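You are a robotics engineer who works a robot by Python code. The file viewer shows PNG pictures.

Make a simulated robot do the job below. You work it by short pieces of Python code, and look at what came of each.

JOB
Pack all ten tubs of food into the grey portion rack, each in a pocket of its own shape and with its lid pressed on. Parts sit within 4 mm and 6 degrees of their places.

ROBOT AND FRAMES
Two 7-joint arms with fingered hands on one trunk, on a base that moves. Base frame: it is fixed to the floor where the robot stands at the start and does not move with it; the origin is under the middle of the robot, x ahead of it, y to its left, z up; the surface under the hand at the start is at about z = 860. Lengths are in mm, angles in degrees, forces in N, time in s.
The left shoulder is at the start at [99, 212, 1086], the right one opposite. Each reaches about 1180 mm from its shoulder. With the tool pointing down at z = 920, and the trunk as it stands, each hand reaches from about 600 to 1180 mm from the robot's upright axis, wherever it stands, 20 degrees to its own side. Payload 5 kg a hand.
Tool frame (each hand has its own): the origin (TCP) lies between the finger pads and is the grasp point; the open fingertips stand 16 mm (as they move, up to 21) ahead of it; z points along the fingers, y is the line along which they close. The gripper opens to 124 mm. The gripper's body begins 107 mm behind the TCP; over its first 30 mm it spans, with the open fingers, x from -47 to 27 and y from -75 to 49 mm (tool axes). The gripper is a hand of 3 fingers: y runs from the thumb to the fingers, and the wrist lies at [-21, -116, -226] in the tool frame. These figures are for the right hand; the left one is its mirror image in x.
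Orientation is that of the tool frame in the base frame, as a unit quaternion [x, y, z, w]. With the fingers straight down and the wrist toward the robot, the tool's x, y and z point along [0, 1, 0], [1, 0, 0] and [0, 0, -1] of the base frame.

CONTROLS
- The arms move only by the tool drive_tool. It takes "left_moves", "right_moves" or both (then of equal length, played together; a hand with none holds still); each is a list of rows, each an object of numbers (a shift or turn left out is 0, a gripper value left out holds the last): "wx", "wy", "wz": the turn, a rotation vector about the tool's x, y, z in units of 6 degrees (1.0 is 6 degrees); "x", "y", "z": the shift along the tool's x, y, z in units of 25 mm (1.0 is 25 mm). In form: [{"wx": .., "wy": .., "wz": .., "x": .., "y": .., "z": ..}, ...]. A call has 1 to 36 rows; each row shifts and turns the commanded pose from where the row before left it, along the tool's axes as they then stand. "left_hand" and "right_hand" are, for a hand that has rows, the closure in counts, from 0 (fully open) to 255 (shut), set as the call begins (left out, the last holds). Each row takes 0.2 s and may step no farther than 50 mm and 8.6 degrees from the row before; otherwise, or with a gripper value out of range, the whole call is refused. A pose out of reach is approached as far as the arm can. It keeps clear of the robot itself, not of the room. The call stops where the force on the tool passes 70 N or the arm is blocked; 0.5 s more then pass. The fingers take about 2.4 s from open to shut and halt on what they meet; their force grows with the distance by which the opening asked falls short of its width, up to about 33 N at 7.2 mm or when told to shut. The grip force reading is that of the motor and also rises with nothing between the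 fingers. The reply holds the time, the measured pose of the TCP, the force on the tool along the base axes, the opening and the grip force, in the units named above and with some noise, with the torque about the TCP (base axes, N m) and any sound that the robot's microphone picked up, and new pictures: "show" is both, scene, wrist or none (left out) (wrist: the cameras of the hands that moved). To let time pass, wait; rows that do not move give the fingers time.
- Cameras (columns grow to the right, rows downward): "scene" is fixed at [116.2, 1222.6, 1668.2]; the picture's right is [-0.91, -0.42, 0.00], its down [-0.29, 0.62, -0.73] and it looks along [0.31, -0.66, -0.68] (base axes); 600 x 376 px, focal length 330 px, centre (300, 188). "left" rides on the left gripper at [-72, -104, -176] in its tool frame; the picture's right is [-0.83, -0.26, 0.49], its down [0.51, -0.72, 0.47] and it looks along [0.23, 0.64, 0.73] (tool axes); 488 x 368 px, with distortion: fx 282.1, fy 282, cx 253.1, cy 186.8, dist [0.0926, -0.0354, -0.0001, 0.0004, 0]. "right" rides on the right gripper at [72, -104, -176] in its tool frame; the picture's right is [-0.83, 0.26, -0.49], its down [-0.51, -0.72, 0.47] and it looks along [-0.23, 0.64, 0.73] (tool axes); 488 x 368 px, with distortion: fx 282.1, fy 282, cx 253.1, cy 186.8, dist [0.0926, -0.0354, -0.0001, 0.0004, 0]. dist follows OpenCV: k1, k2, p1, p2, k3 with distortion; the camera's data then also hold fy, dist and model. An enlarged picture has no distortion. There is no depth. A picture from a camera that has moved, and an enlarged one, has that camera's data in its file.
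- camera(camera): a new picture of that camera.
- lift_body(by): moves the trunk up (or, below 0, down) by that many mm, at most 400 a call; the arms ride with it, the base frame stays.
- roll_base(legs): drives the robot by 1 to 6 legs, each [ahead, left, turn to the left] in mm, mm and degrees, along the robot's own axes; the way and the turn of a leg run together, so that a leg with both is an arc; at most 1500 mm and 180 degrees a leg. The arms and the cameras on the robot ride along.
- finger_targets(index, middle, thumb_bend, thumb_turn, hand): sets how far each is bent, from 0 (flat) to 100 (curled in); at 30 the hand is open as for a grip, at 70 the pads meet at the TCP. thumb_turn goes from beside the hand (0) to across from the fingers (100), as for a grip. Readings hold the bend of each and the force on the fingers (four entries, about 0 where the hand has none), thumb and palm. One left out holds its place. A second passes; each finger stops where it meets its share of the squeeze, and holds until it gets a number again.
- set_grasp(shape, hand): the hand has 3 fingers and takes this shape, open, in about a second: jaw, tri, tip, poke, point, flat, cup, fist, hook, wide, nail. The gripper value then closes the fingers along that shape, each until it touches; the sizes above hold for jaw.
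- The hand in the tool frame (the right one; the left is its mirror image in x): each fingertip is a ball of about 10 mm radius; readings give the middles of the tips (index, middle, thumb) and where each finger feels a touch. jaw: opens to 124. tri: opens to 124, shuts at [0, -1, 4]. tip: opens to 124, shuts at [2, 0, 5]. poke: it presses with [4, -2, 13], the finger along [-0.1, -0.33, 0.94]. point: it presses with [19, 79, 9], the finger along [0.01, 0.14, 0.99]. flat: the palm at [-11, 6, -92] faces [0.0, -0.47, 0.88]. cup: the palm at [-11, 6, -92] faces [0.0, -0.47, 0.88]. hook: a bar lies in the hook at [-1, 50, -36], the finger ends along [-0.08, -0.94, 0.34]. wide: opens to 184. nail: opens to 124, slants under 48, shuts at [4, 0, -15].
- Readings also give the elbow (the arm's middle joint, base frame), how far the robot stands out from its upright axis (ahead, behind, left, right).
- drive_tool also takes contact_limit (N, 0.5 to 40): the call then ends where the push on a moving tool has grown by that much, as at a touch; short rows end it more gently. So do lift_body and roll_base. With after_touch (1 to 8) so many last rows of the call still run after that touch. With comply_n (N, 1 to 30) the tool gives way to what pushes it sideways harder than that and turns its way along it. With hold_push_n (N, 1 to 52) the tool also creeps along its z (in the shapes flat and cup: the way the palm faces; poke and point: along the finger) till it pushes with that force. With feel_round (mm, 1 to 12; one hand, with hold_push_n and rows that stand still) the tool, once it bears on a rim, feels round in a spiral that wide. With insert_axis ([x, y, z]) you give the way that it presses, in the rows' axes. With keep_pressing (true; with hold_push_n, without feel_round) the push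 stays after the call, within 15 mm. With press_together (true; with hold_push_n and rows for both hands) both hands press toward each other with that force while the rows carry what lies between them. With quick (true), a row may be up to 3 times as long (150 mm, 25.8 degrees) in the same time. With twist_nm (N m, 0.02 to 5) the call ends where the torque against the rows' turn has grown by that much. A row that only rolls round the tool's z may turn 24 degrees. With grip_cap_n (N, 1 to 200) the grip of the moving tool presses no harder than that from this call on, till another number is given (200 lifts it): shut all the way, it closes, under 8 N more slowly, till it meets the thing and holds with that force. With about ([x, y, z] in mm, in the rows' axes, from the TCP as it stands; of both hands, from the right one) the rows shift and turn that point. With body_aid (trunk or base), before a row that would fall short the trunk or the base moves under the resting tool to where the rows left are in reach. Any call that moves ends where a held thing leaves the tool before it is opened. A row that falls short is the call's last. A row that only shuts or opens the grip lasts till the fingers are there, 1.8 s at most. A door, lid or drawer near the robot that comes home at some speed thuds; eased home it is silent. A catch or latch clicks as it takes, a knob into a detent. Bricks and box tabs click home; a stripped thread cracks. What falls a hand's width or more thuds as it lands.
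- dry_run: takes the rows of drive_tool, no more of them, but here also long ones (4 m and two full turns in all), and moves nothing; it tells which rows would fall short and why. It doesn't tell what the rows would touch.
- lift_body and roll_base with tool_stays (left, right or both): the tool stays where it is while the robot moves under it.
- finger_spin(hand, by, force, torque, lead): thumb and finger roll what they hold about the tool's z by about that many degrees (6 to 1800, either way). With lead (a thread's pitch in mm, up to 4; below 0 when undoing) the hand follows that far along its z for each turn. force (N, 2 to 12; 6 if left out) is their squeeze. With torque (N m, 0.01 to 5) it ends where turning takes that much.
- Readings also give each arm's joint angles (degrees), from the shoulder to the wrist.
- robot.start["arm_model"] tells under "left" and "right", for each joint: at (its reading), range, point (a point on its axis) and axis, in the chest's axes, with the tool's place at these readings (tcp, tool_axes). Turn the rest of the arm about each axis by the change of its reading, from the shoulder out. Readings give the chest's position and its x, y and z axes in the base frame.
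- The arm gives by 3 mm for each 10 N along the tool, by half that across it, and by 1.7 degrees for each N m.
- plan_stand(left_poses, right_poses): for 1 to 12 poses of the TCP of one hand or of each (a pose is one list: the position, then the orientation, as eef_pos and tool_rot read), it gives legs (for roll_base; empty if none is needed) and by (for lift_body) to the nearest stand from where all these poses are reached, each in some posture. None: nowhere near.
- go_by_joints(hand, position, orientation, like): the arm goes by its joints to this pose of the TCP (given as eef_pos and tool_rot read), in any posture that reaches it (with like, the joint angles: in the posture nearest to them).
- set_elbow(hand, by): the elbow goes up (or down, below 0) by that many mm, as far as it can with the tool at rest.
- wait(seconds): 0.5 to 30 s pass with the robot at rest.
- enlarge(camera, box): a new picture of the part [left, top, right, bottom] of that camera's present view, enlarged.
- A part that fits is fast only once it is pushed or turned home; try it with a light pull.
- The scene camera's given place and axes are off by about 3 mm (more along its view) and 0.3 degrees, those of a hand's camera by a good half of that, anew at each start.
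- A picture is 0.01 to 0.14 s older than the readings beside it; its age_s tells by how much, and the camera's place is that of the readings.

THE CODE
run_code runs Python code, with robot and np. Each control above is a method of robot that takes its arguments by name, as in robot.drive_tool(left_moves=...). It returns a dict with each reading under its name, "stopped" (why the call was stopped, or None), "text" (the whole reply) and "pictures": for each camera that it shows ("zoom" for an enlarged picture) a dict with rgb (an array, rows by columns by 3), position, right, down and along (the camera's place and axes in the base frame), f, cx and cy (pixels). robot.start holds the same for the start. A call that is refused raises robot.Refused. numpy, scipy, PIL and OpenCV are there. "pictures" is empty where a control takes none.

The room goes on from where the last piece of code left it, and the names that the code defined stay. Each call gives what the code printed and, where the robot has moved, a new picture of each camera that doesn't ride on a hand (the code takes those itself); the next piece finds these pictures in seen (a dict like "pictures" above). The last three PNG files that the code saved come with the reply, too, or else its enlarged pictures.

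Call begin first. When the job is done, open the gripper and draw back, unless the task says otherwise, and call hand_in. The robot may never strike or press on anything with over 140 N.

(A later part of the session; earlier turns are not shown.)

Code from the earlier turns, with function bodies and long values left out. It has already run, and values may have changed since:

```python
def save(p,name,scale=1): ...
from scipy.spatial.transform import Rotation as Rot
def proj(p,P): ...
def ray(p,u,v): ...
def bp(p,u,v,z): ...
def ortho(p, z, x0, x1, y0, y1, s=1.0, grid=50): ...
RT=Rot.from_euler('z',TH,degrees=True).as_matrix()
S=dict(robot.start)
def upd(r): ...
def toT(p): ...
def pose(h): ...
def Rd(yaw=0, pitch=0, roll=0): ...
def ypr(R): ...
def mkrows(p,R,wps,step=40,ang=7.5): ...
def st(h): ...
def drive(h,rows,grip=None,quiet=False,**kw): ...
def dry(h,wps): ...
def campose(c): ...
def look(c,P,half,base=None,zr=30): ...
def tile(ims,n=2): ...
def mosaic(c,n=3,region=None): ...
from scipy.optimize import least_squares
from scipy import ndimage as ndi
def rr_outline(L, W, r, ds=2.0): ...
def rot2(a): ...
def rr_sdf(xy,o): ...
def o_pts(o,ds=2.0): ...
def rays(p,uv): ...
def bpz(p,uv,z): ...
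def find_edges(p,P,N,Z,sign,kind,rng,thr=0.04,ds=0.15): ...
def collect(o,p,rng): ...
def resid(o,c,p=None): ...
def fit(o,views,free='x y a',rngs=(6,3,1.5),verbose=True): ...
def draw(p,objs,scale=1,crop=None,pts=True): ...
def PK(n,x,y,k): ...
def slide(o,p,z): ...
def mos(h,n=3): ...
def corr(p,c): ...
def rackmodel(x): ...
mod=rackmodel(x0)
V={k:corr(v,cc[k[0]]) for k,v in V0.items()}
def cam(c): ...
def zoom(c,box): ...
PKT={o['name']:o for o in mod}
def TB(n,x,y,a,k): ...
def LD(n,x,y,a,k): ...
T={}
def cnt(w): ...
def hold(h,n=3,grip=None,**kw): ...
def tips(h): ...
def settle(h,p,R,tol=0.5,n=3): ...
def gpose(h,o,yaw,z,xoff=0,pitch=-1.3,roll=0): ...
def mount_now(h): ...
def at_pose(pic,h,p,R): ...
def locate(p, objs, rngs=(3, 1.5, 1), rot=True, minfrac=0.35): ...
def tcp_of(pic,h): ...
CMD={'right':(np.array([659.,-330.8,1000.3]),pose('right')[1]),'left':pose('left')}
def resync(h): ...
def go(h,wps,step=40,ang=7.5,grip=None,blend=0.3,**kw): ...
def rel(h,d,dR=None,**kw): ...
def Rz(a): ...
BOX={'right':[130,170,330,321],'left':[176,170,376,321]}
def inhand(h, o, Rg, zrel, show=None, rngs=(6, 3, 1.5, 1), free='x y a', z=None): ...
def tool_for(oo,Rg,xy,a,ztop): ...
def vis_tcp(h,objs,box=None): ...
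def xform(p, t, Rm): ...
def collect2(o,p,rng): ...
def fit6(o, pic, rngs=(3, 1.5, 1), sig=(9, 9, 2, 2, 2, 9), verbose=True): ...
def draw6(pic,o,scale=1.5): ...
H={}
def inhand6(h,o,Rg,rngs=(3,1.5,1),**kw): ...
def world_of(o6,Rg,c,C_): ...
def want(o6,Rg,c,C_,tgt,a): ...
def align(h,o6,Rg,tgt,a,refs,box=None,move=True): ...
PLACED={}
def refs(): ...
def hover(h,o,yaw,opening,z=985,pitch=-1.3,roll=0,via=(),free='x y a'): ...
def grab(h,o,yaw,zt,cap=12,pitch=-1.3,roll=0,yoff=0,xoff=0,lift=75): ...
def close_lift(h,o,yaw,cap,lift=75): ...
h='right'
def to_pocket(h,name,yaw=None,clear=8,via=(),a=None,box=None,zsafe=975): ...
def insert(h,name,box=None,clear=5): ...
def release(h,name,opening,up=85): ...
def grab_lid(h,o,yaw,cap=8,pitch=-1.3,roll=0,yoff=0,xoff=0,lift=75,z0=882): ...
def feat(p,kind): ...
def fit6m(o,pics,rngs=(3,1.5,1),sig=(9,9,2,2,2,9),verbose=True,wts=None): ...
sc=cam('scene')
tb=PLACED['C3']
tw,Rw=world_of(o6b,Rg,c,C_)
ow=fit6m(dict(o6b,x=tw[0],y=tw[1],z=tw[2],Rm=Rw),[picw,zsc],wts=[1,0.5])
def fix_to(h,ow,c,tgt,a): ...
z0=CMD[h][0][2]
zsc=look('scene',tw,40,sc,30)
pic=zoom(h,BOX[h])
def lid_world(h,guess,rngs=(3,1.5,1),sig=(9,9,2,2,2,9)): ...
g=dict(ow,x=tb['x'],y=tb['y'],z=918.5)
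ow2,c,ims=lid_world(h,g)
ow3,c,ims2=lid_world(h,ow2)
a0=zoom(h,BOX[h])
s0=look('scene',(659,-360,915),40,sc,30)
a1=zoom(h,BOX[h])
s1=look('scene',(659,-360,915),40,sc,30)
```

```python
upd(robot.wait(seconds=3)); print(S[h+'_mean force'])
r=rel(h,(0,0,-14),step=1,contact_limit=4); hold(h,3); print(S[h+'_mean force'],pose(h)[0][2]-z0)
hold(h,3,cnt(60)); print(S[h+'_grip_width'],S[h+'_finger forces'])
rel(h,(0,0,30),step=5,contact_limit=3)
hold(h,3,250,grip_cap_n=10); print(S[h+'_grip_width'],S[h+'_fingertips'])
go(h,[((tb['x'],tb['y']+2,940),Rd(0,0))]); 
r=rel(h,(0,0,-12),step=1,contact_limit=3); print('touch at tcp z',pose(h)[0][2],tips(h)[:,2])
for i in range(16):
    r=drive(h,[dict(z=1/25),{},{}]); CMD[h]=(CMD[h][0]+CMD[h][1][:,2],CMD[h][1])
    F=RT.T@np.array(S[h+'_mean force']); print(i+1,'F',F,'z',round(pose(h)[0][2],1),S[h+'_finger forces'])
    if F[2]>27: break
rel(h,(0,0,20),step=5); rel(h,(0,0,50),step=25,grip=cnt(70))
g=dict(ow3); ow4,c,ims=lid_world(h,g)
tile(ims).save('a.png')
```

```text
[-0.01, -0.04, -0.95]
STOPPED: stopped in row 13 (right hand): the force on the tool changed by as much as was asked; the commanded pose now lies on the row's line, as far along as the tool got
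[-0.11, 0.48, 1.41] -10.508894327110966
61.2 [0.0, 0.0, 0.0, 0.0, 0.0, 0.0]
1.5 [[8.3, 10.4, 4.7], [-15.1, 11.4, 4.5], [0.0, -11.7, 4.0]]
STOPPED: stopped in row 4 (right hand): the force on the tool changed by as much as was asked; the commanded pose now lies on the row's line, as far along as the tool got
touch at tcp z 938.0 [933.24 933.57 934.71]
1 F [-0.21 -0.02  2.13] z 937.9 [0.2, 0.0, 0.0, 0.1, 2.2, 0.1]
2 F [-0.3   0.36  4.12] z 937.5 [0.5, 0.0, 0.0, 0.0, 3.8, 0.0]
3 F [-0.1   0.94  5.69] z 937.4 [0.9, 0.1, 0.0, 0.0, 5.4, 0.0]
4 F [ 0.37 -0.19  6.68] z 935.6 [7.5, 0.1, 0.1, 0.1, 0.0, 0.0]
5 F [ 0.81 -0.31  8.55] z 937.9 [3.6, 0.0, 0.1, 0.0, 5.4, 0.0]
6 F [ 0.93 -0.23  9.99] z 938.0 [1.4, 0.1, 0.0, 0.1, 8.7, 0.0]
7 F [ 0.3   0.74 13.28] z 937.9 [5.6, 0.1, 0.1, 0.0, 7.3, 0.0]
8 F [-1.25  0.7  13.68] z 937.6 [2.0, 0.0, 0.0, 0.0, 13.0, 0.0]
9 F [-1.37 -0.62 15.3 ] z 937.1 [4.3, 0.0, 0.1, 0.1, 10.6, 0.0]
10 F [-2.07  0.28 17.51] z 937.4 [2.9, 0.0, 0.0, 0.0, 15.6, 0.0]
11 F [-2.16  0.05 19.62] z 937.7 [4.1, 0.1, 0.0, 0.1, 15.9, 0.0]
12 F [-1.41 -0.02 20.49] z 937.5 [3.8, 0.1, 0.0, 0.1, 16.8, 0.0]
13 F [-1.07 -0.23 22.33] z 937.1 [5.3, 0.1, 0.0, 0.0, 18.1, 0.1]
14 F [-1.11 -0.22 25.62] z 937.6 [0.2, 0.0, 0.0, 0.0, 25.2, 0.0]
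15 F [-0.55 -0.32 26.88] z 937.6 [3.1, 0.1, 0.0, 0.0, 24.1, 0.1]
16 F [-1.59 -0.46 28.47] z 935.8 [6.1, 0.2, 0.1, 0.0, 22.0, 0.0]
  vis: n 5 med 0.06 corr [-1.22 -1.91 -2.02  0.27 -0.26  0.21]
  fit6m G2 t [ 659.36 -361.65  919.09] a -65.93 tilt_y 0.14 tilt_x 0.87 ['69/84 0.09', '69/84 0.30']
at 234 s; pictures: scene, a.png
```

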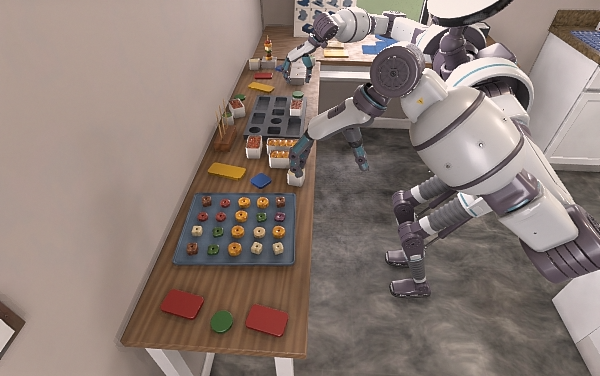

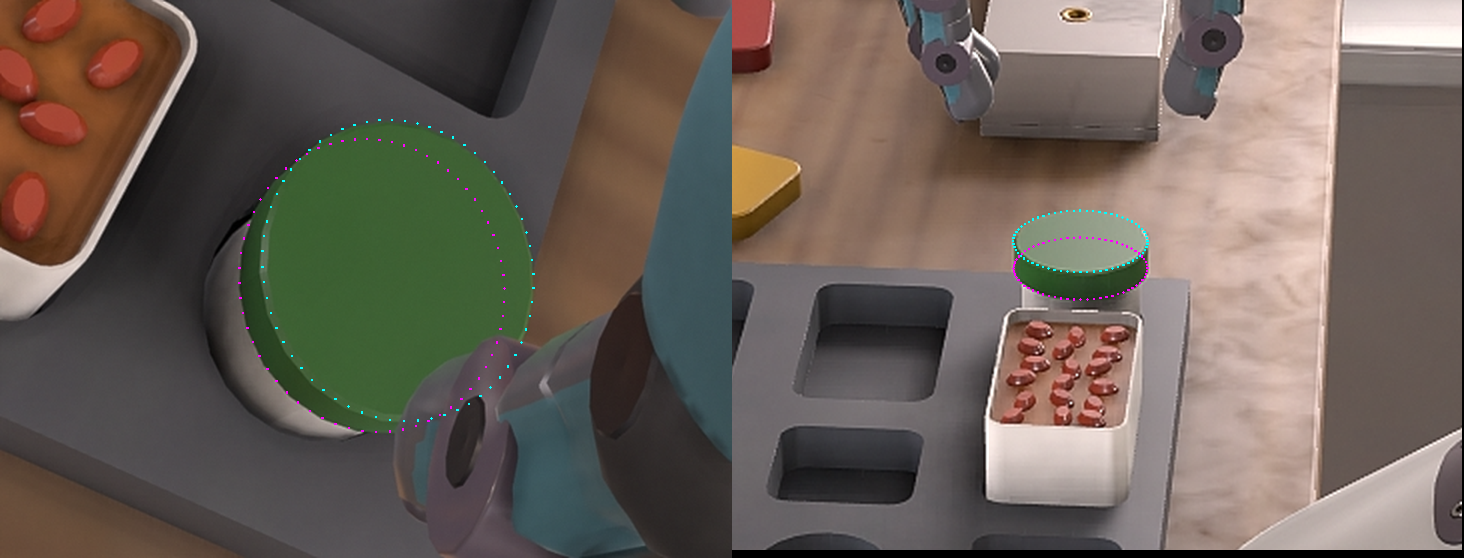

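```python
LIDDED={'C3':ow4}; ZRIM=916.
o,im1=hover(h,T['L2'],90,65,z=985,via=[((670,-200,1010),Rd(30,-1.3))])
zz=look(h,(680,64,909),(80,75),zr=10); pm,Rm_=tcp_of(zz,h); zz=at_pose(zz,h,0.65*CMD[h][0]+0.35*pm,Rm_)
oL1=fit(T['L1'],[zz],'x y a',(4,2,1)); oL2=fit(o,[zz],'x y a',(4,2,1))
print(S[h+'_fingertips'])
tile([im1,draw(zz,[oL1,oL2],1.5)]).save('a.png')
```

```text
right p [667.38 101.59 987.  ] ypr [90.05 -1.55  0.17] F [ 0.47 -0.18 -0.8 ] w 66.2 gf 0.0 J [101  27 -63 102  90 -74 -21] elb [ 506.69 -396.41 1066.3 ]
L2 x=666.7 y=102.6 z=909.5 a=-0.4 L=129.0 W=53.1 r=7.9 | inl ['124/172'] med 0.10
L1 x=686.6 y=27.4 z=909.5 a=0.2 L=129.0 W=53.1 r=7.9 | inl ['76/172'] med 0.04
L2 x=666.7 y=102.8 z=909.5 a=-0.3 L=129.0 W=53.1 r=7.9 | inl ['122/172'] med 0.10
[[9.2, 42.8, 4.7], [-14.4, 43.7, 5.3], [-0.6, -43.3, 3.6]]
at 237 s; pictures: scene, a.png
```

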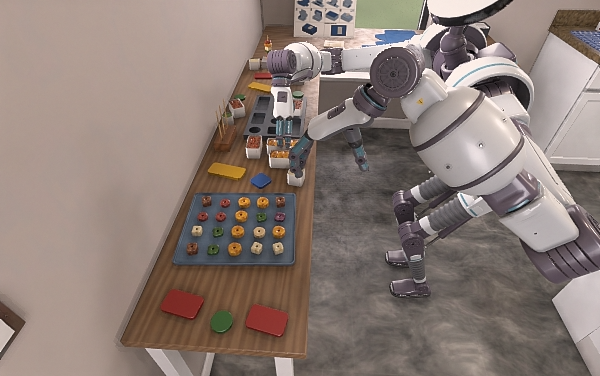

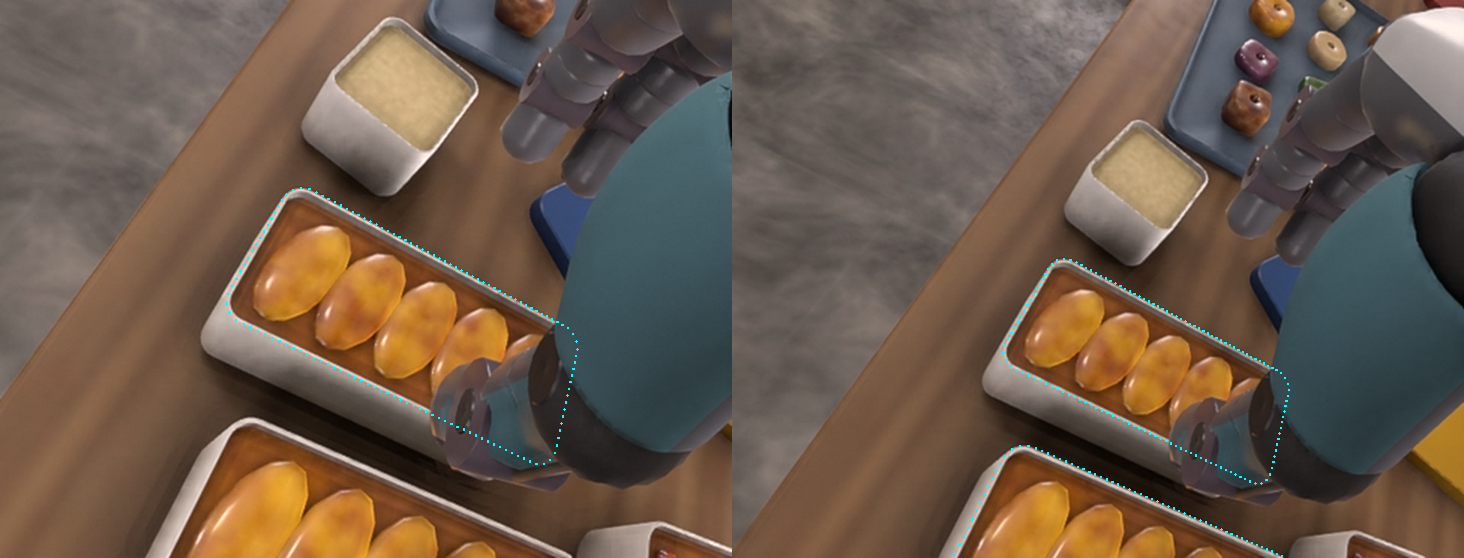

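```python
hold(h,3,cnt(60)); print(S[h+'_fingertips']); ty=S[h+'_fingertips'][2][1]
yoff=(66.0-ty)-oL2['y']; print(yoff)
oL2.pop('_C',None)
im2=grab(h,oL2,89.7,906.5,cap=16,yoff=yoff)
if im2: im2.save('a.png')
```

```text
[[9.0, 40.6, 5.1], [-14.6, 41.3, 4.7], [-0.5, -41.4, 3.0]]
4.584666861159576
right p [666.29 106.75 907.3 ] ypr [89.47 -1.13 -0.21] F [ 0.62 -0.35  0.1 ] w 61.3 gf 0.0 J [ 96  27 -67 101  85 -69 -23] elb [ 490.23 -397.58 1028.9 ]
right p [666.1  106.82 907.2 ] ypr [89.92 -1.01 -0.19] F [-0.15  0.17 -0.5 ] w 44.8 gf 15.8 J [ 96  27 -67 101  85 -70 -23] elb [ 490.23 -397.58 1028.9 ]
[11.1, 5.5, 0.1, 0.0, 16.6, 0.1] [[8.9, 21.6, 4.3], [-17.2, 22.5, 4.7], [0.2, -31.1, 3.2]]
L2 x=-4.8 y=-1.7 z=2.9 a=-89.9 L=129.0 W=53.1 r=7.9 | inl ['102/172'] med 0.25
weight [0.14, 0.08, -2.17] [10.9, 5.4, 0.0, 0.0, 16.5, 0.0]
  fit6 L2 t [-3.36 -1.98  0.55] a -89.41 tilt_y -0.25 tilt_x -0.25 inl 131/235 med 0.06
at 248 s; pictures: scene, a.png
```

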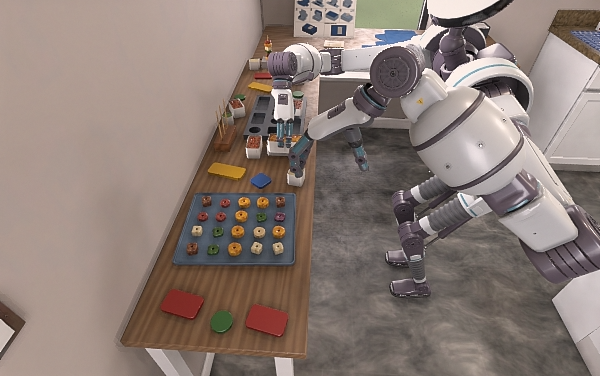

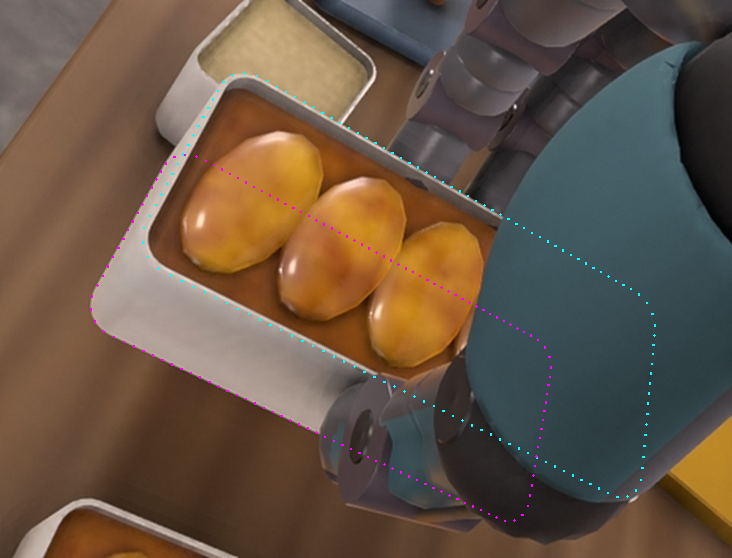

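```python
def best_a(o6,name,yaw):
    per=90 if o6.get('sq') else 180
    a0=PKT[name]['a']; return a0+per*round((o6['a']+yaw-a0)/per)
hold(h,3,255,grip_cap_n=12)
im=to_pocket(h,'C1',0,a=best_a(H[h]['o'],'C1',0),via=[((665,0,990),Rd(55,-1.1))],zsafe=980)
ok,ims=insert(h,'C1',box=[100,40,354,231])
if ok: ims.append(release(h,'C1',64))
tile([im]+ims).save('a.png')
```

```text
right p [ 663.55 -127.72  982.  ] ypr [-0.62 -0.99 -0.43] F [-0.44 -0.58 -2.5 ] w 44.0 gf 11.6 J [ 97  49 -63 128  47 -95  69] elb [ 401.36 -544.06 1081.7 ]
  fit6 L2 t [-3.2  -2.25 -0.04] a -89.71 tilt_y 0.22 tilt_x 0.98 inl 129/235 med 0.05
  fit6 L2 t [-3.56 -2.14  0.27] a -89.01 tilt_y 0.27 tilt_x 0.59 inl 128/235 med 0.04
  vis: n 2 med 0.06 corr [-0.82 -2.54 -2.34  0.12 -0.21  0.03]
  obj at [ 659.49 -131.31  945.52] err [-0.02 -1.22  6.22] rot fix [ 0.1   0.09 -1.01] move [ 0.05  1.16 -6.23] vis-cmd [ 0.34 -1.33 -0.76]
STOPPED: stopped in row 20 (right hand): the force on the tool changed by as much as was asked; the commanded pose now lies on the row's line, as far along as the tool got
down 23.5 (floor at ~25)
right p [ 663.17 -127.57  916.3 ] ypr [-0.93 -1.04 -1.09] F [-0.35 -0.08 -1.  ] w 44.0 gf 12.0 J [ 92  49 -66 128  40 -91  70] elb [ 387.71 -549.02 1054.1 ]
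[0.1, 0.13, -1.66]
64.2 [0.0, 0.0, 0.0, 0.0, 0.0, 0.0] [0.15, 0.01, 0.14]
[-0.8  -2.25 -2.7   0.23 -0.27  0.06] 4 0.08984079880706565
L2 x=659.9 y=-130.1 z=914.5 a=89.5 L=129.0 W=53.1 r=7.9 | inl ['135/172'] med 0.20
  off pocket 0.42458515987664214 0.012065531541367136
at 266 s; pictures: scene, a.png
```

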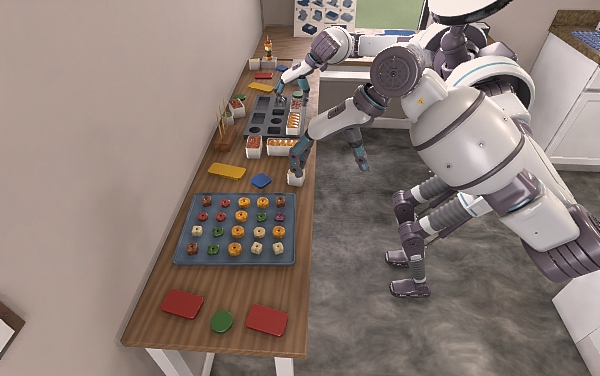

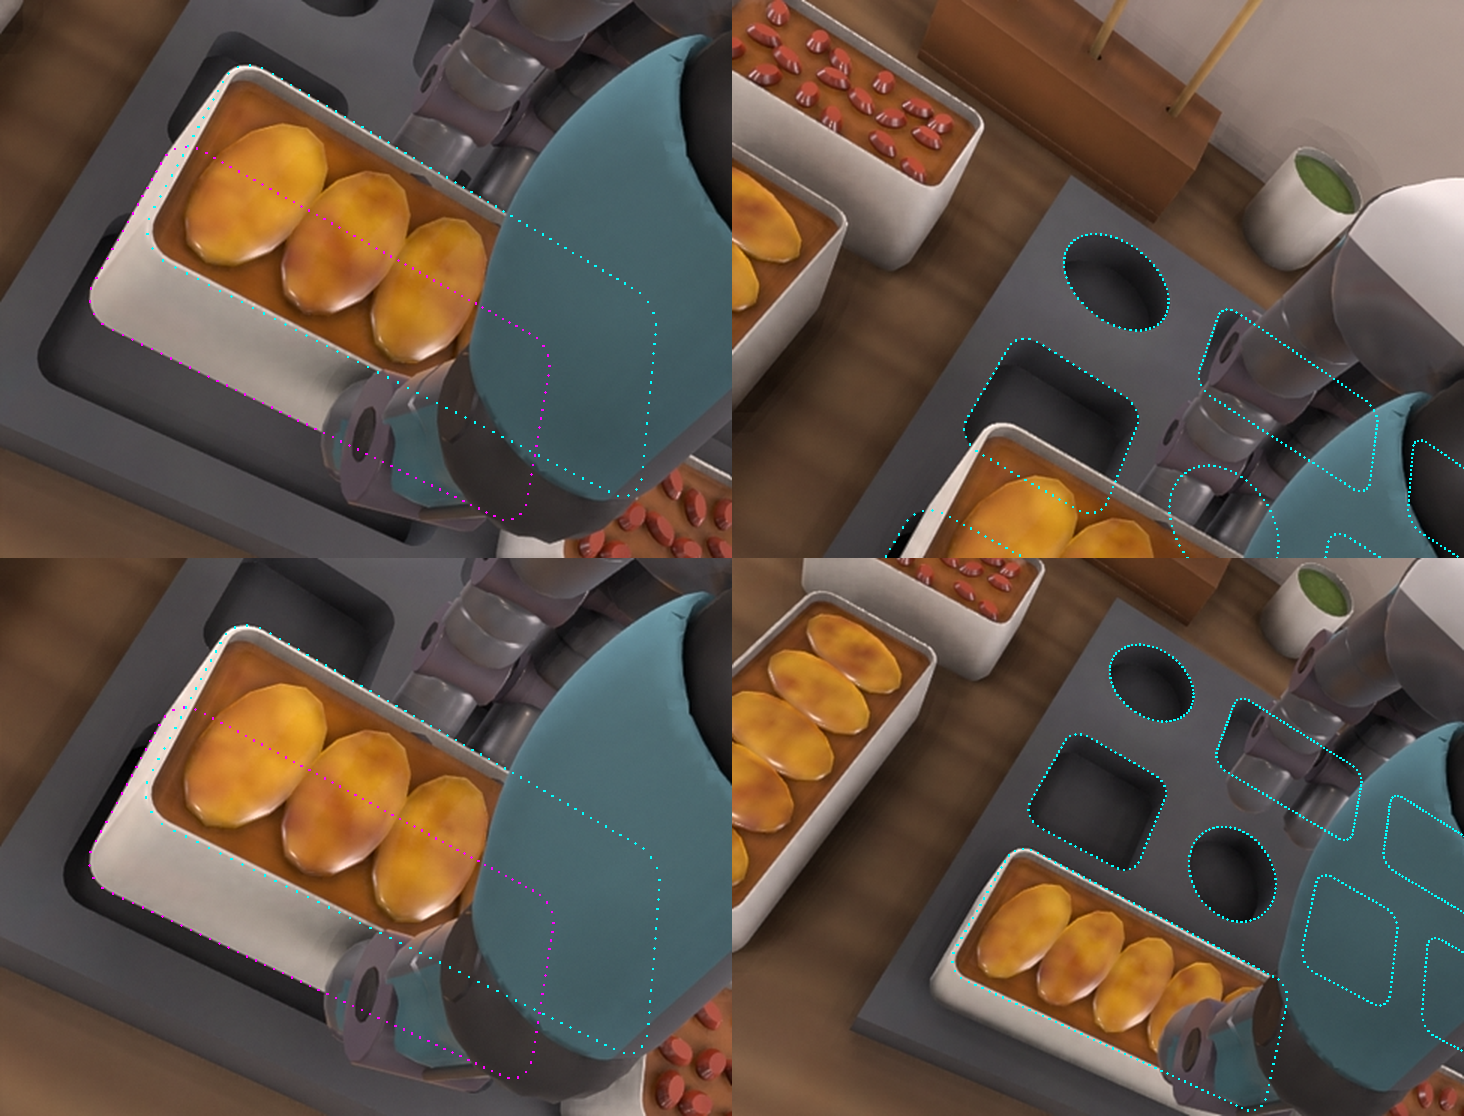

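```python
_feat=feat
def feat(p,kind):
    if kind=='grey':
        if '_ggrey' not in p:
            im=p['rgb'].astype(np.float32)+4; f=ndi.gaussian_filter(np.clip(4*(im[...,2]-im[...,0])/im.sum(2),-0.6,0.0),0.7)
            f[ndi.binary_dilation(p['rgb'].sum(2)==0,iterations=4)]=np.nan; p['_ggrey']=f
        return p['_ggrey']
    return _feat(p,kind)
RK=dict(name='rack',x=741.2,y=-225.,z=mod[0]['z'],h=25.,a=89.86,L=351.,W=249.,r=0.5,mode='lid',col='grey',ch=0)
vs=[locate(V[k],mod)[0] for k in('r1','r2','r3','r4','r5','r7')]
RK=fit(RK,vs,'x y a L W h',(4,2,1)); RK.pop('_C')
def locate(p,objs,rngs=(3,1.5,1),rot=True,minfrac=0.35):
    x=np.zeros(6)
    def mv(x):
        q=dict(p); q['position']=p['position']+x[:3]; Rm=Rot.from_rotvec(np.radians(x[3:])).as_matrix()
        for k in('right','down','along'): q[k]=Rm@p[k]
        return q
    for o in objs: feat(p,{'pocket':'lum','tub':'white'}.get(o['mode']) or o['col'])
    prior=np.array([-0.5,-1.5,-1.7,0.22,-0.24,0.1]) if p.get('pr') else np.zeros(6); x=prior.copy()
    for rng in rngs:
        Cs=[(o,collect(o,mv(x),rng)) for o in objs]; Cs=[(o,c) for o,c in Cs if len(c['uv'])>(minfrac*c['n'] if o['name']!='rack' else 20)]
        s=least_squares(lambda x:np.r_[np.concatenate([resid(o,c,mv(x))*(0.6 if o['name']=='rack' else 1) for o,c in Cs]),np.repeat((x-prior)[3:]/(0.2 if rot else 0.003)*0.05,10),np.repeat((x-prior)[:3]/1.5*0.05,10)],x,loss='cauchy',f_scale=max(0.2,rng/5)); x=s.x
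    return mv(x),x,[o['name'] for o,c in Cs],np.median(np.abs(s.fun))
def refs():
    return [o for o in mod if o['name'] not in PLACED]+[RK]
def vis_tcp(h,objs,box=None):
    z=zoom(h,box or ([20,40,320,266] if h=='right' else [186,40,486,266])); z['pr']=(h=='right'); z2,x,n,m=locate(z,objs); c,C_=tcp_of(z2,h)
    print('  vis:',n,'med %.2f'%m,'corr',x,'vis-cmd',c-CMD[h][0]); return c,C_,z2
o,im1=hover(h,T['S1'],79,70,z=985,via=[((650,0,1005),Rd(40,-1.3))])
im2=grab(h,o,o['a']+90,904.5,cap=10)
tile([im1,im2]).save('a.png')
```

```text
rack x=741.2 y=-225.2 z=884.3 a=89.9 L=351.3 W=247.5 r=0.5 h=23.1 | inl ['565/604', '363/604', '380/604', '560/604', '401/604', '324/604'] med 0.09
right p [622.71 195.89 984.1 ] ypr [79.16 -1.49 -0.02] F [-0.02 -0.32 -0.2 ] w 69.6 gf 0.1 J [101  19 -68 106  75 -71   2] elb [ 526.6  -333.54 1064.4 ]
S1 x=624.3 y=199.2 z=909.5 a=-11.2 W=53.1 r=7.9 | inl ['81/96'] med 0.08
right p [623.16 199.8  903.5 ] ypr [78.7  -1.49 -0.02] F [-0.45  1.04  0.6 ] w 69.6 gf 0.0 J [ 96  20 -71 105  70 -66   1] elb [ 507.98 -339.67 1024.9 ]
right p [623.16 199.8  903.2 ] ypr [78.7  -1.49 -0.02] F [-0.57 -0.64  0.5 ] w 49.9 gf 10.1 J [ 96  20 -71 105  70 -66   1] elb [ 507.98 -339.67 1024.9 ]
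[5.6, 3.4, 0.0, 0.1, 8.9, 0.1] [[8.7, 25.8, 3.9], [-15.0, 26.3, 4.5], [0.3, -28.8, 3.4]]
S1 x=-0.7 y=-1.4 z=5.0 a=-90.0 W=53.1 r=7.9 | inl ['56/96'] med 0.13
weight [0.08, -0.15, -1.04] [5.5, 3.3, 0.0, 0.1, 8.8, 0.0]
  fit6 S1 t [ 0.41 -1.96  3.39] a -90.12 tilt_y -0.15 tilt_x -0.34 inl 89/141 med 0.04
at 279 s; pictures: scene, a.png
```

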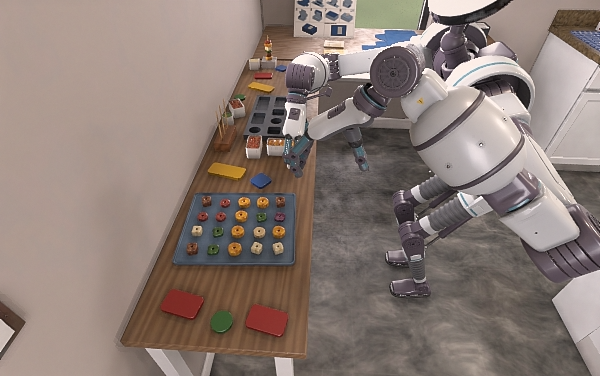

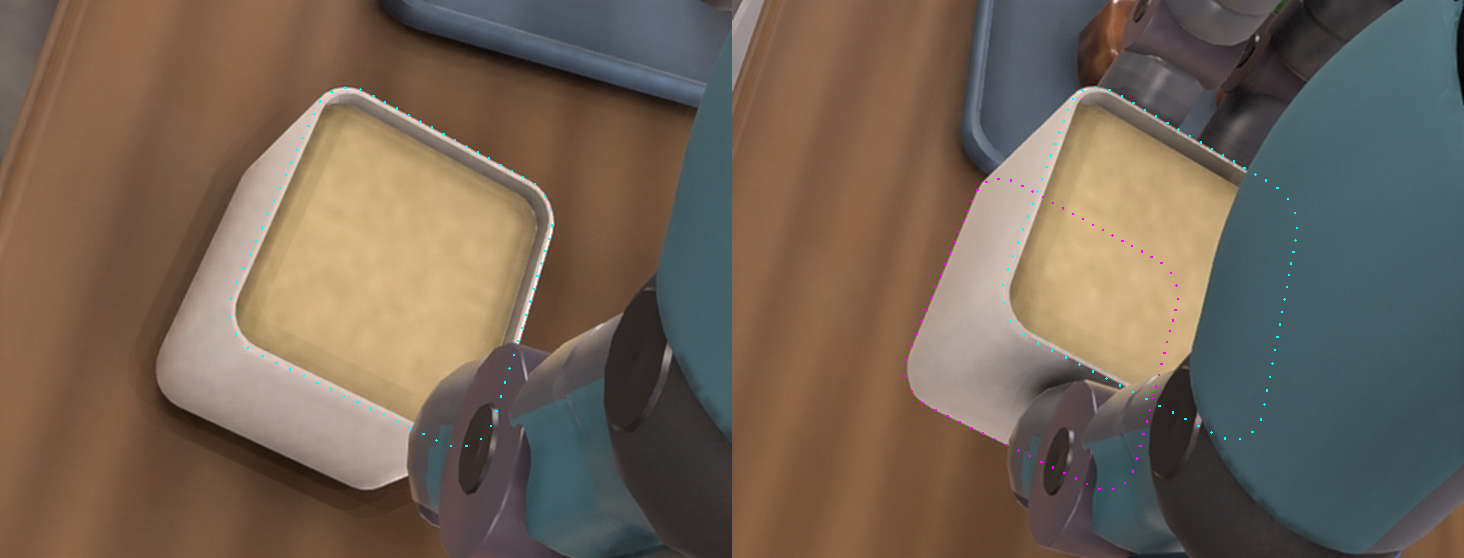

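```python
im=to_pocket(h,'B1',0,a=best_a(H[h]['o'],'B1',0),via=[((660,60,990),Rd(45,-1.3))],zsafe=982)
ok,ims=insert(h,'B1',box=[80,40,380,266])
if ok: ims.append(release(h,'B1',60))
tile([im]+ims).save('a.png')
```

```text
right p [741.74 -89.62 980.9 ] ypr [-0.05 -1.27  0.17] F [-0.04 -0.09 -1.1 ] w 49.9 gf 9.9 J [ 98  41 -63 116  45 -92  64] elb [ 446.35 -496.39 1071.1 ]
  fit6 S1 t [ 0.43 -1.91  3.31] a -90.21 tilt_y -0.10 tilt_x -0.36 inl 90/141 med 0.03
  fit6 S1 t [ 0.42 -1.98  3.23] a -90.11 tilt_y -0.20 tilt_x -0.21 inl 89/141 med 0.03
  vis: ['A1', 'rack'] med 0.08 corr [-0.87 -3.56  5.2   0.72  0.74  0.2 ] vis-cmd [-1.33 -0.96  3.09]
  obj at [740.19 -93.5  948.97] err [-1.32 -1.09  9.67] rot fix [-1.05 -0.28 -0.24] move [ 1.34  1.03 -9.71] vis-cmd [-1.33 -0.96  3.09]
STOPPED: stopped in row 17 (right hand): the force on the tool changed by as much as was asked; the commanded pose now lies on the row's line, as far along as the tool got
down 21.2 (floor at ~25)
right p [744.38 -88.08 911.8 ] ypr [-0.2  -1.72 -0.49] F [0.04 0.09 1.3 ] w 48.9 gf 9.6 J [ 94  41 -67 115  39 -88  65] elb [ 431.34 -497.16 1046.3 ]
[-0.02, -0.35, 0.89]
at 291 s; pictures: scene, a.png
```

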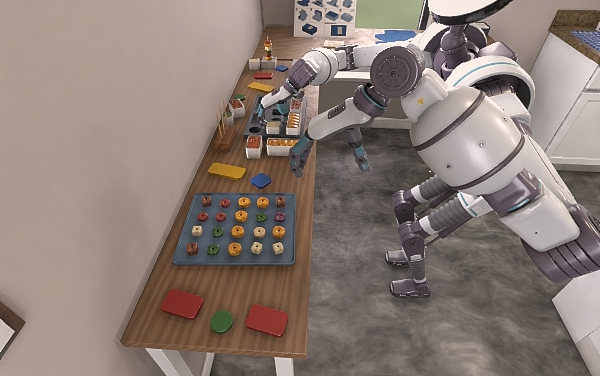

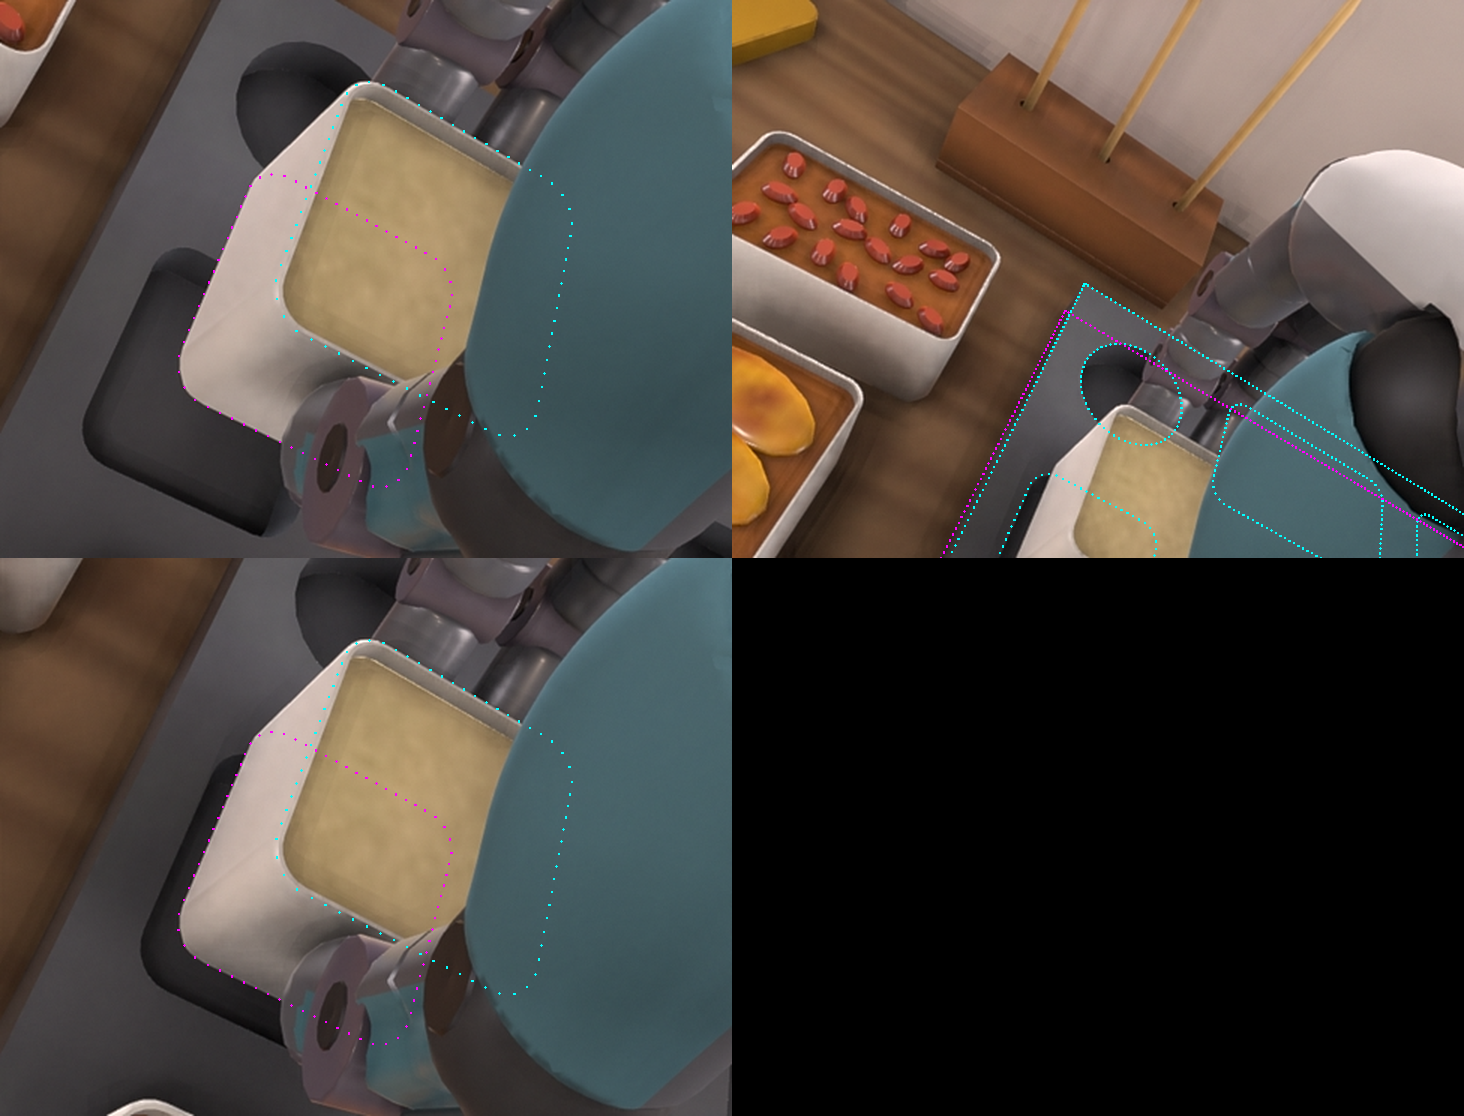

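```python
BIAS={'right':(np.array([-0.2,-1.4,-1.6]),np.array([0.23,-0.25,0.1])),'left':(np.zeros(3),np.zeros(3))}
def locate2(p,objs,rngs=(3,1.5,1),sp=0.8,sr=0.1,minfrac=0.3,pivot=None):
    pivot=p['position'] if pivot is None else pivot
    def mv(x):
        q=dict(p); Rm=Rot.from_rotvec(np.radians(x[3:])).as_matrix(); q['position']=pivot+Rm@(p['position']-pivot)+x[:3]
        for k in('right','down','along'): q[k]=Rm@p[k]
        return q
    for o in objs: feat(p,{'pocket':'lum','tub':'white'}.get(o['mode']) or o['col'])
    x=np.zeros(6); sg=np.r_[[sp]*3,[sr]*3]
    for rng in rngs:
        Cs=[(o,collect(o,mv(x),rng)) for o in objs]; Cs=[(o,c) for o,c in Cs if len(c['uv'])>(minfrac*c['n'] if o['name']!='rack' else 20)]
        if not Cs: break
        fs=max(0.25,rng/4)
        def f(x):
            out=[]
            for o,c in Cs:
                r_=resid(o,c,mv(x)); r_=np.sign(r_)*fs*np.sqrt(np.log1p((r_/fs)**2))
                out.append(r_*np.sqrt(6/max(len(r_),60))/(0.5 if o['name']=='rack' else 0.2 if o['mode']=='pocket' else 0.35))
            return np.r_[np.concatenate(out),x/sg]
        x=least_squares(f,x).x
    return mv(x),x,[o['name'] for o,c in Cs],np.median(np.abs(np.concatenate([resid(o,c,mv(x)) for o,c in Cs]))) if Cs else -1
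def prior_pose(h):
    return CMD[h][0]+BIAS[h][0],Rot.from_rotvec(np.radians(BIAS[h][1])).as_matrix()@pose(h)[1]
def vis_tcp(h,objs,box=None):
    z=zoom(h,box or ([20,60,350,309] if h=='right' else [156,60,486,309])); c0,C0=prior_pose(h); z=at_pose(z,h,c0,C0)
    z2,x,n,m=locate2(z,objs,pivot=c0); c,C_=tcp_of(z2,h)
    print('  vis:',n,'med %.2f'%m,'corr',x); return c,C_,z2
def release(h,name,opening,up=85,box=None):
    o6=H[h]['o']; P_=PKT[name]
    rel(h,(0,0,-0.8),quiet=True); hold(h,3,cnt(opening)); print(S[h+'_grip_width'],S[h+'_finger forces'],S[h+'_mean force'])
    r=rel(h,(0,0,24),step=4,contact_limit=3,quiet=True)
    if r['stopped']: return None
    rel(h,(0,0,up-24),step=25,quiet=True)
    PLACED[name]=dict({k:v for k,v in o6.items() if k not in('Rm','t6')},x=P_['x'],y=P_['y'],a=90.,z=ZRIM)
    c,C_,z2=vis_tcp(h,refs(),box or ([40,110,340,336] if h=='right' else [166,110,466,336]))
    oo=fit(PLACED[name],[z2],'x y a',(3,1.5,1)); oo.pop('_C'); print('  off pocket %.1f %.1f'%(oo['x']-P_['x'],oo['y']-P_['y'])); PLACED[name]=oo
    fit(oo,[z2],'x y z a',(1,1))
    return draw(z2,[oo]+refs(),1.5)
def insert(h,name,box=None,clear=6):
    o6,Rg,a=H[h]['o'],H[h]['Rg'],H[h]['a']; P_=PKT[name]
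    q=prior_pose(h); d,dR,tw,Rw=want(o6,Rg,q[0],q[1],(P_['x'],P_['y'],884.3+51+clear+1),a)
    rel(h,d*[1,1,0],dR,quiet=True); rel(h,d*[0,0,1],step=6,contact_limit=4,quiet=True)
    tg=(P_['x'],P_['y'],884.3+51+clear)
    o6,pic,z2=align(h,o6,Rg,tg,a,refs(),box)
    z0=CMD[h][0][2]
    r=rel(h,(0,0,-(clear+27)),step=1.5,contact_limit=5,quiet=True); dn=z0-pose(h)[0][2]; print('down %.1f (floor at ~%.0f)'%(dn,clear+19.5))
    hold(h,3); st(h); print(S[h+'_mean force'])
    return dn>clear+16.5,[draw(z2,refs(),1.5),draw6(pic,o6)]
im=release(h,'B1',60); im.save('a.png')
```

```text
60.1 [0.1, 0.0, 0.0, 0.0, 0.0, 0.0] [0.09, 0.07, 0.9]
  vis: ['A1', 'A2', 'rack'] med 0.19 corr [ 1.11  0.31  0.17  0.04 -0.04 -0.01]
S1 x=742.5 y=-92.0 z=916.0 a=90.3 W=53.1 r=7.9 | inl ['79/96'] med 0.18
  off pocket 1.0 0.4
S1 x=741.7 y=-91.7 z=917.8 a=90.5 W=53.1 r=7.9 | inl ['79/96'] med 0.06
at 296 s; pictures: scene, a.png
```

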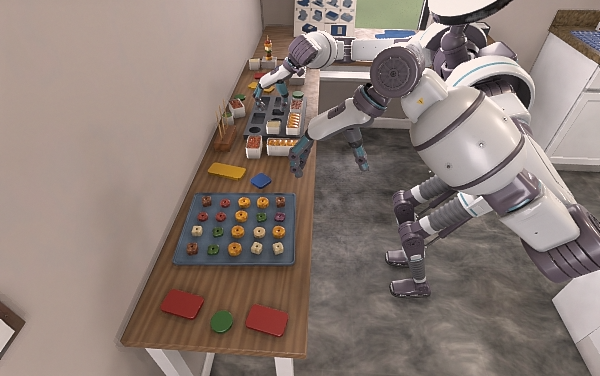

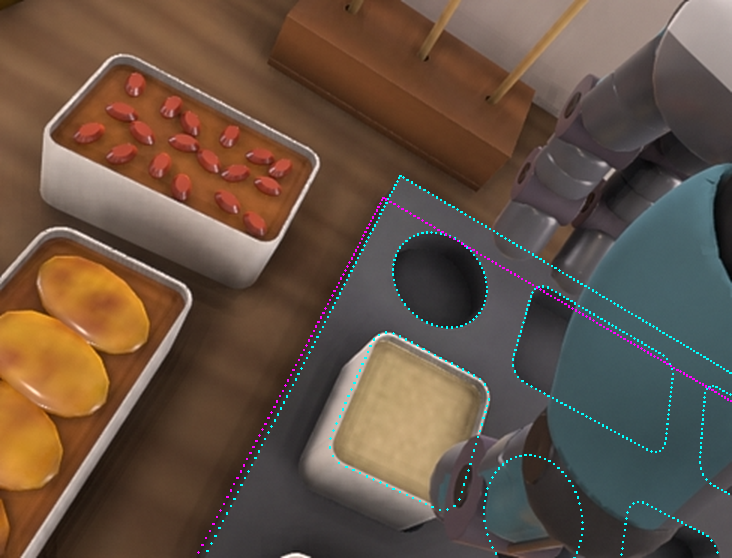

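```python
o,im1=hover(h,T['M1'],3,62,z=985)
im2=grab(h,o,o['a']-90,904.5,cap=11,yoff=1.0)
tile([im1,im2]).save('a.png')
if im2:
    im=to_pocket(h,'B4',0,a=best_a(H[h]['o'],'B4',0),via=[((790,0,990),Rd(0,-1.3))],zsafe=985)
    ok,ims=insert(h,'B4')
    if ok: ims.append(release(h,'B4',60))
    tile([im]+ims).save('b.png')
```

```text
right p [808.26  31.88 985.  ] ypr [ 2.84 -1.37  0.2 ] F [-0.91 -0.4   0.9 ] w 61.7 gf 0.0 J [103  25 -66 100  42 -91  62] elb [ 511.92 -381.17 1078.9 ]
M1 x=804.5 y=32.9 z=909.5 a=93.2 L=91.0 W=53.1 r=7.9 | inl ['108/134'] med 0.08
right p [807.17  35.42 905.7 ] ypr [ 3.25 -1.4  -0.06] F [ 0.63 -0.03  0.2 ] w 61.7 gf 0.1 J [ 97  26 -69 100  37 -86  63] elb [ 498.1  -384.34 1042.1 ]
right p [806.92  35.31 905.6 ] ypr [ 3.25 -1.4  -0.06] F [ 0.97 -0.81  0.7 ] w 47.4 gf 10.9 J [ 97  26 -69 100  37 -86  63] elb [ 496.26 -386.31 1038.  ]
[6.0, 4.8, 0.0, 0.1, 10.6, 0.0] [[8.9, 25.7, 4.3], [-15.8, 24.7, 5.6], [0.4, -28.6, 4.3]]
M1 x=-1.6 y=-2.8 z=5.0 a=89.3 L=91.0 W=53.1 r=7.9 | inl ['74/134'] med 0.21
weight [0.2, 0.01, -2.25] [5.7, 4.8, 0.1, 0.0, 10.3, 0.0]
  fit6 M1 t [-0.12 -3.    2.4 ] a 89.30 tilt_y -0.55 tilt_x -0.22 inl 114/197 med 0.03
right p [ 741.92 -336.08  986.3 ] ypr [ 0.78 -1.37 -0.19] F [-0.54 -0.   -2.1 ] w 47.9 gf 11.5 J [ 92  66 -55 114  57 -75  44] elb [ 289.45 -633.38 1114.2 ]
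  fit6 M1 t [ 0.01 -3.09  2.03] a 89.36 tilt_y -0.54 tilt_x -0.11 inl 117/197 med 0.04
  fit6 M1 t [ 0.05 -3.41  2.05] a 89.14 tilt_y -0.42 tilt_x 0.39 inl 115/197 med 0.03
  vis: ['A2', 'A3', 'B2', 'B3', 'B4', 'rack'] med 0.06 corr [ 0.27 -0.27  0.95  0.01 -0.01  0.09]
  obj at [ 741.18 -339.29  943.28] err [ 0.29 -0.59  1.98] rot fix [-0.44  0.15  0.42] move [-0.32  0.57 -2.  ] vis-cmd [ 0.07 -1.67 -0.65]
STOPPED: stopped in row 21 (right hand): the force on the tool changed by as much as was asked; the commanded pose now lies on the row's line, as far along as the tool got
down 26.6 (floor at ~26)
right p [ 741.75 -335.69  913.3 ] ypr [ 0.78 -0.76 -0.31] F [-0.25  0.74  0.6 ] w 47.9 gf 10.9 J [ 87  66 -58 114  52 -69  46] elb [ 282.97 -633.2  1095.2 ]
[0.06, 0.06, 0.34]
59.8 [0.0, 0.1, 0.1, 0.0, 0.0, 0.0] [0.09, -0.03, 0.33]
  vis: ['A2', 'A3', 'B2', 'B3', 'rack'] med 0.09 corr [-1.17  0.57  0.51  0.07  0.01  0.03]
M1 x=740.3 y=-337.9 z=916.0 a=89.7 L=91.0 W=53.1 r=7.9 | inl ['109/134'] med 0.05
  off pocket -0.6 0.8
M1 x=740.0 y=-337.8 z=916.6 a=89.6 L=91.0 W=53.1 r=7.9 | inl ['109/134'] med 0.07
at 325 s; pictures: scene, a.png, b.png
```

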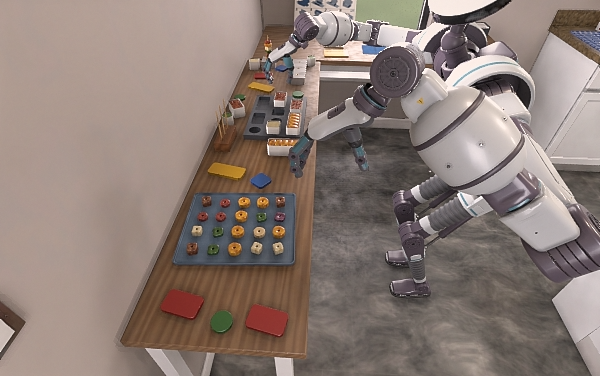

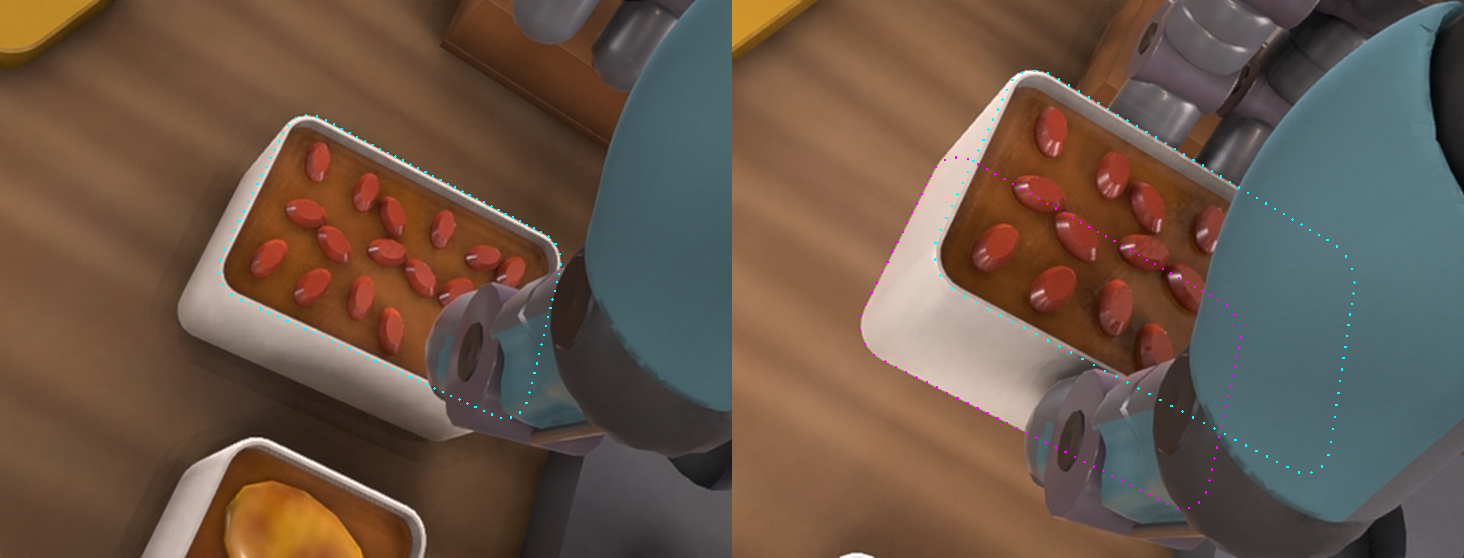

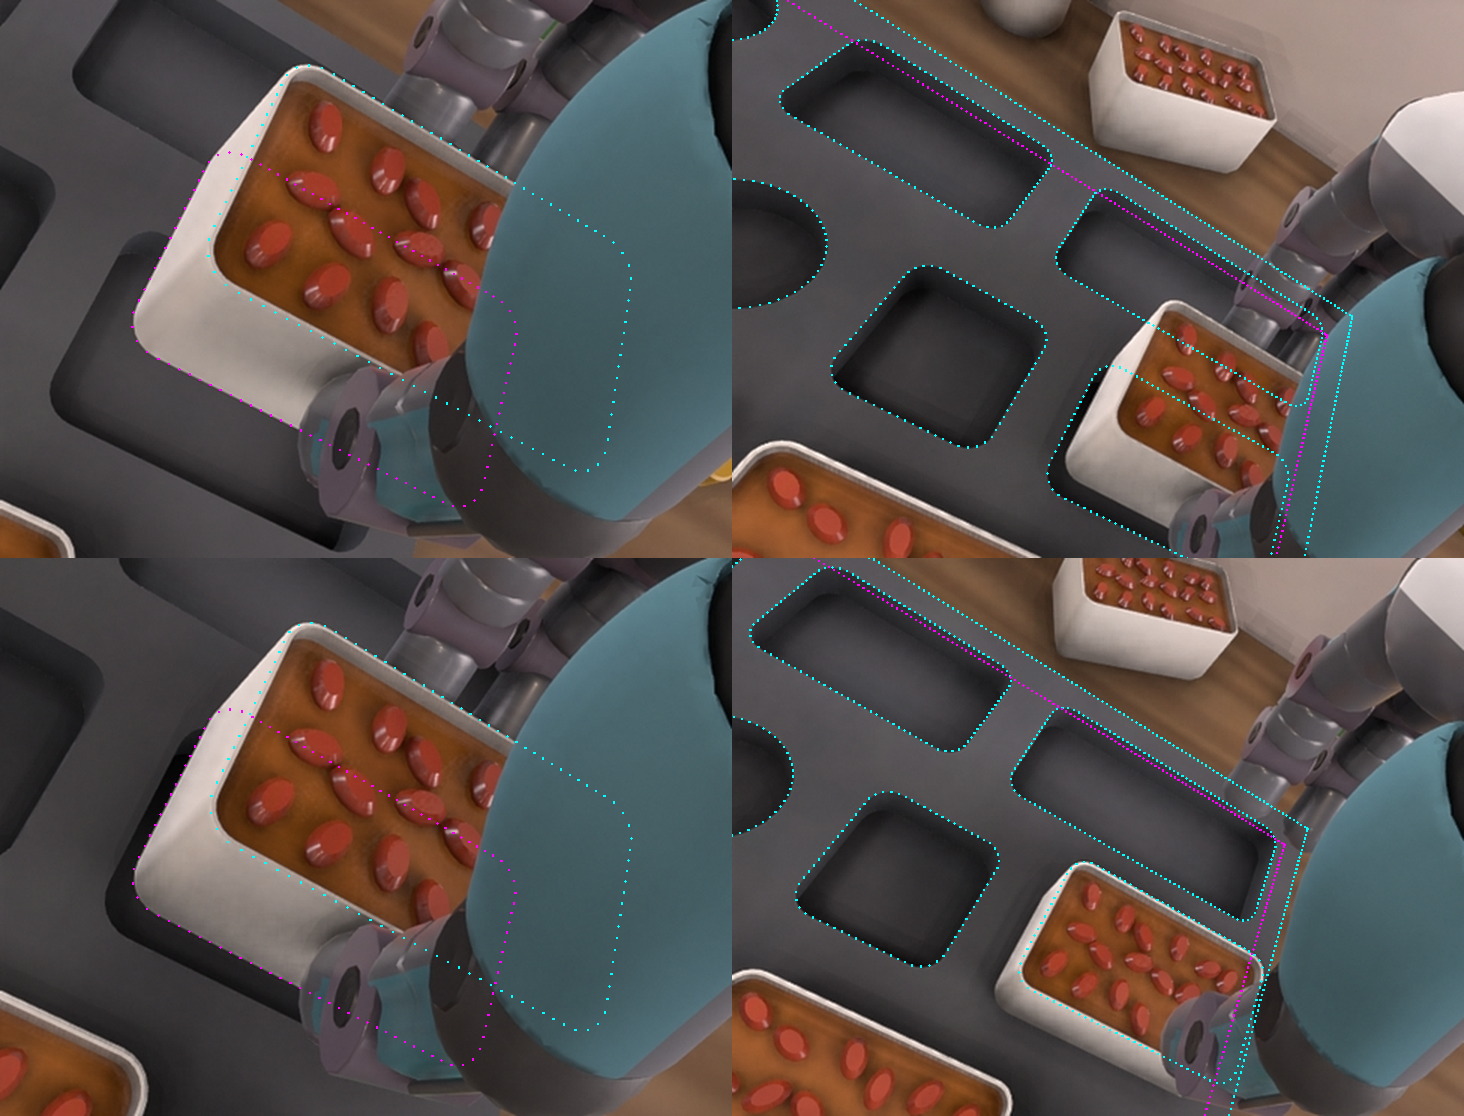

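```python
zw=zoom('scene',[110,290,246,375]); save(zw,'a.png',2)
zw2=zoom('scene',[230,0,330,63]); save(zw2,'b.png',2)
for u in(1000,1010,1020,1030,1050):
    print(u,proj(zw,np.array([[u,300,0],[u,500,0],[u,700,0]]))*2)
```

```text
1000 [[1006.97  203.48]
 [ 920.27  554.49]
 [ 816.03  976.48]]
1010 [[990.39 202.35]
 [902.19 553.14]
 [796.16 974.86]]
1020 [[973.82 201.22]
 [884.13 551.8 ]
 [776.31 973.24]]
1030 [[957.26 200.09]
 [866.07 550.46]
 [756.46 971.62]]
1050 [[924.16 197.83]
 [830.   547.78]
 [716.82 968.39]]
at 325 s; pictures: a.png, b.png
```

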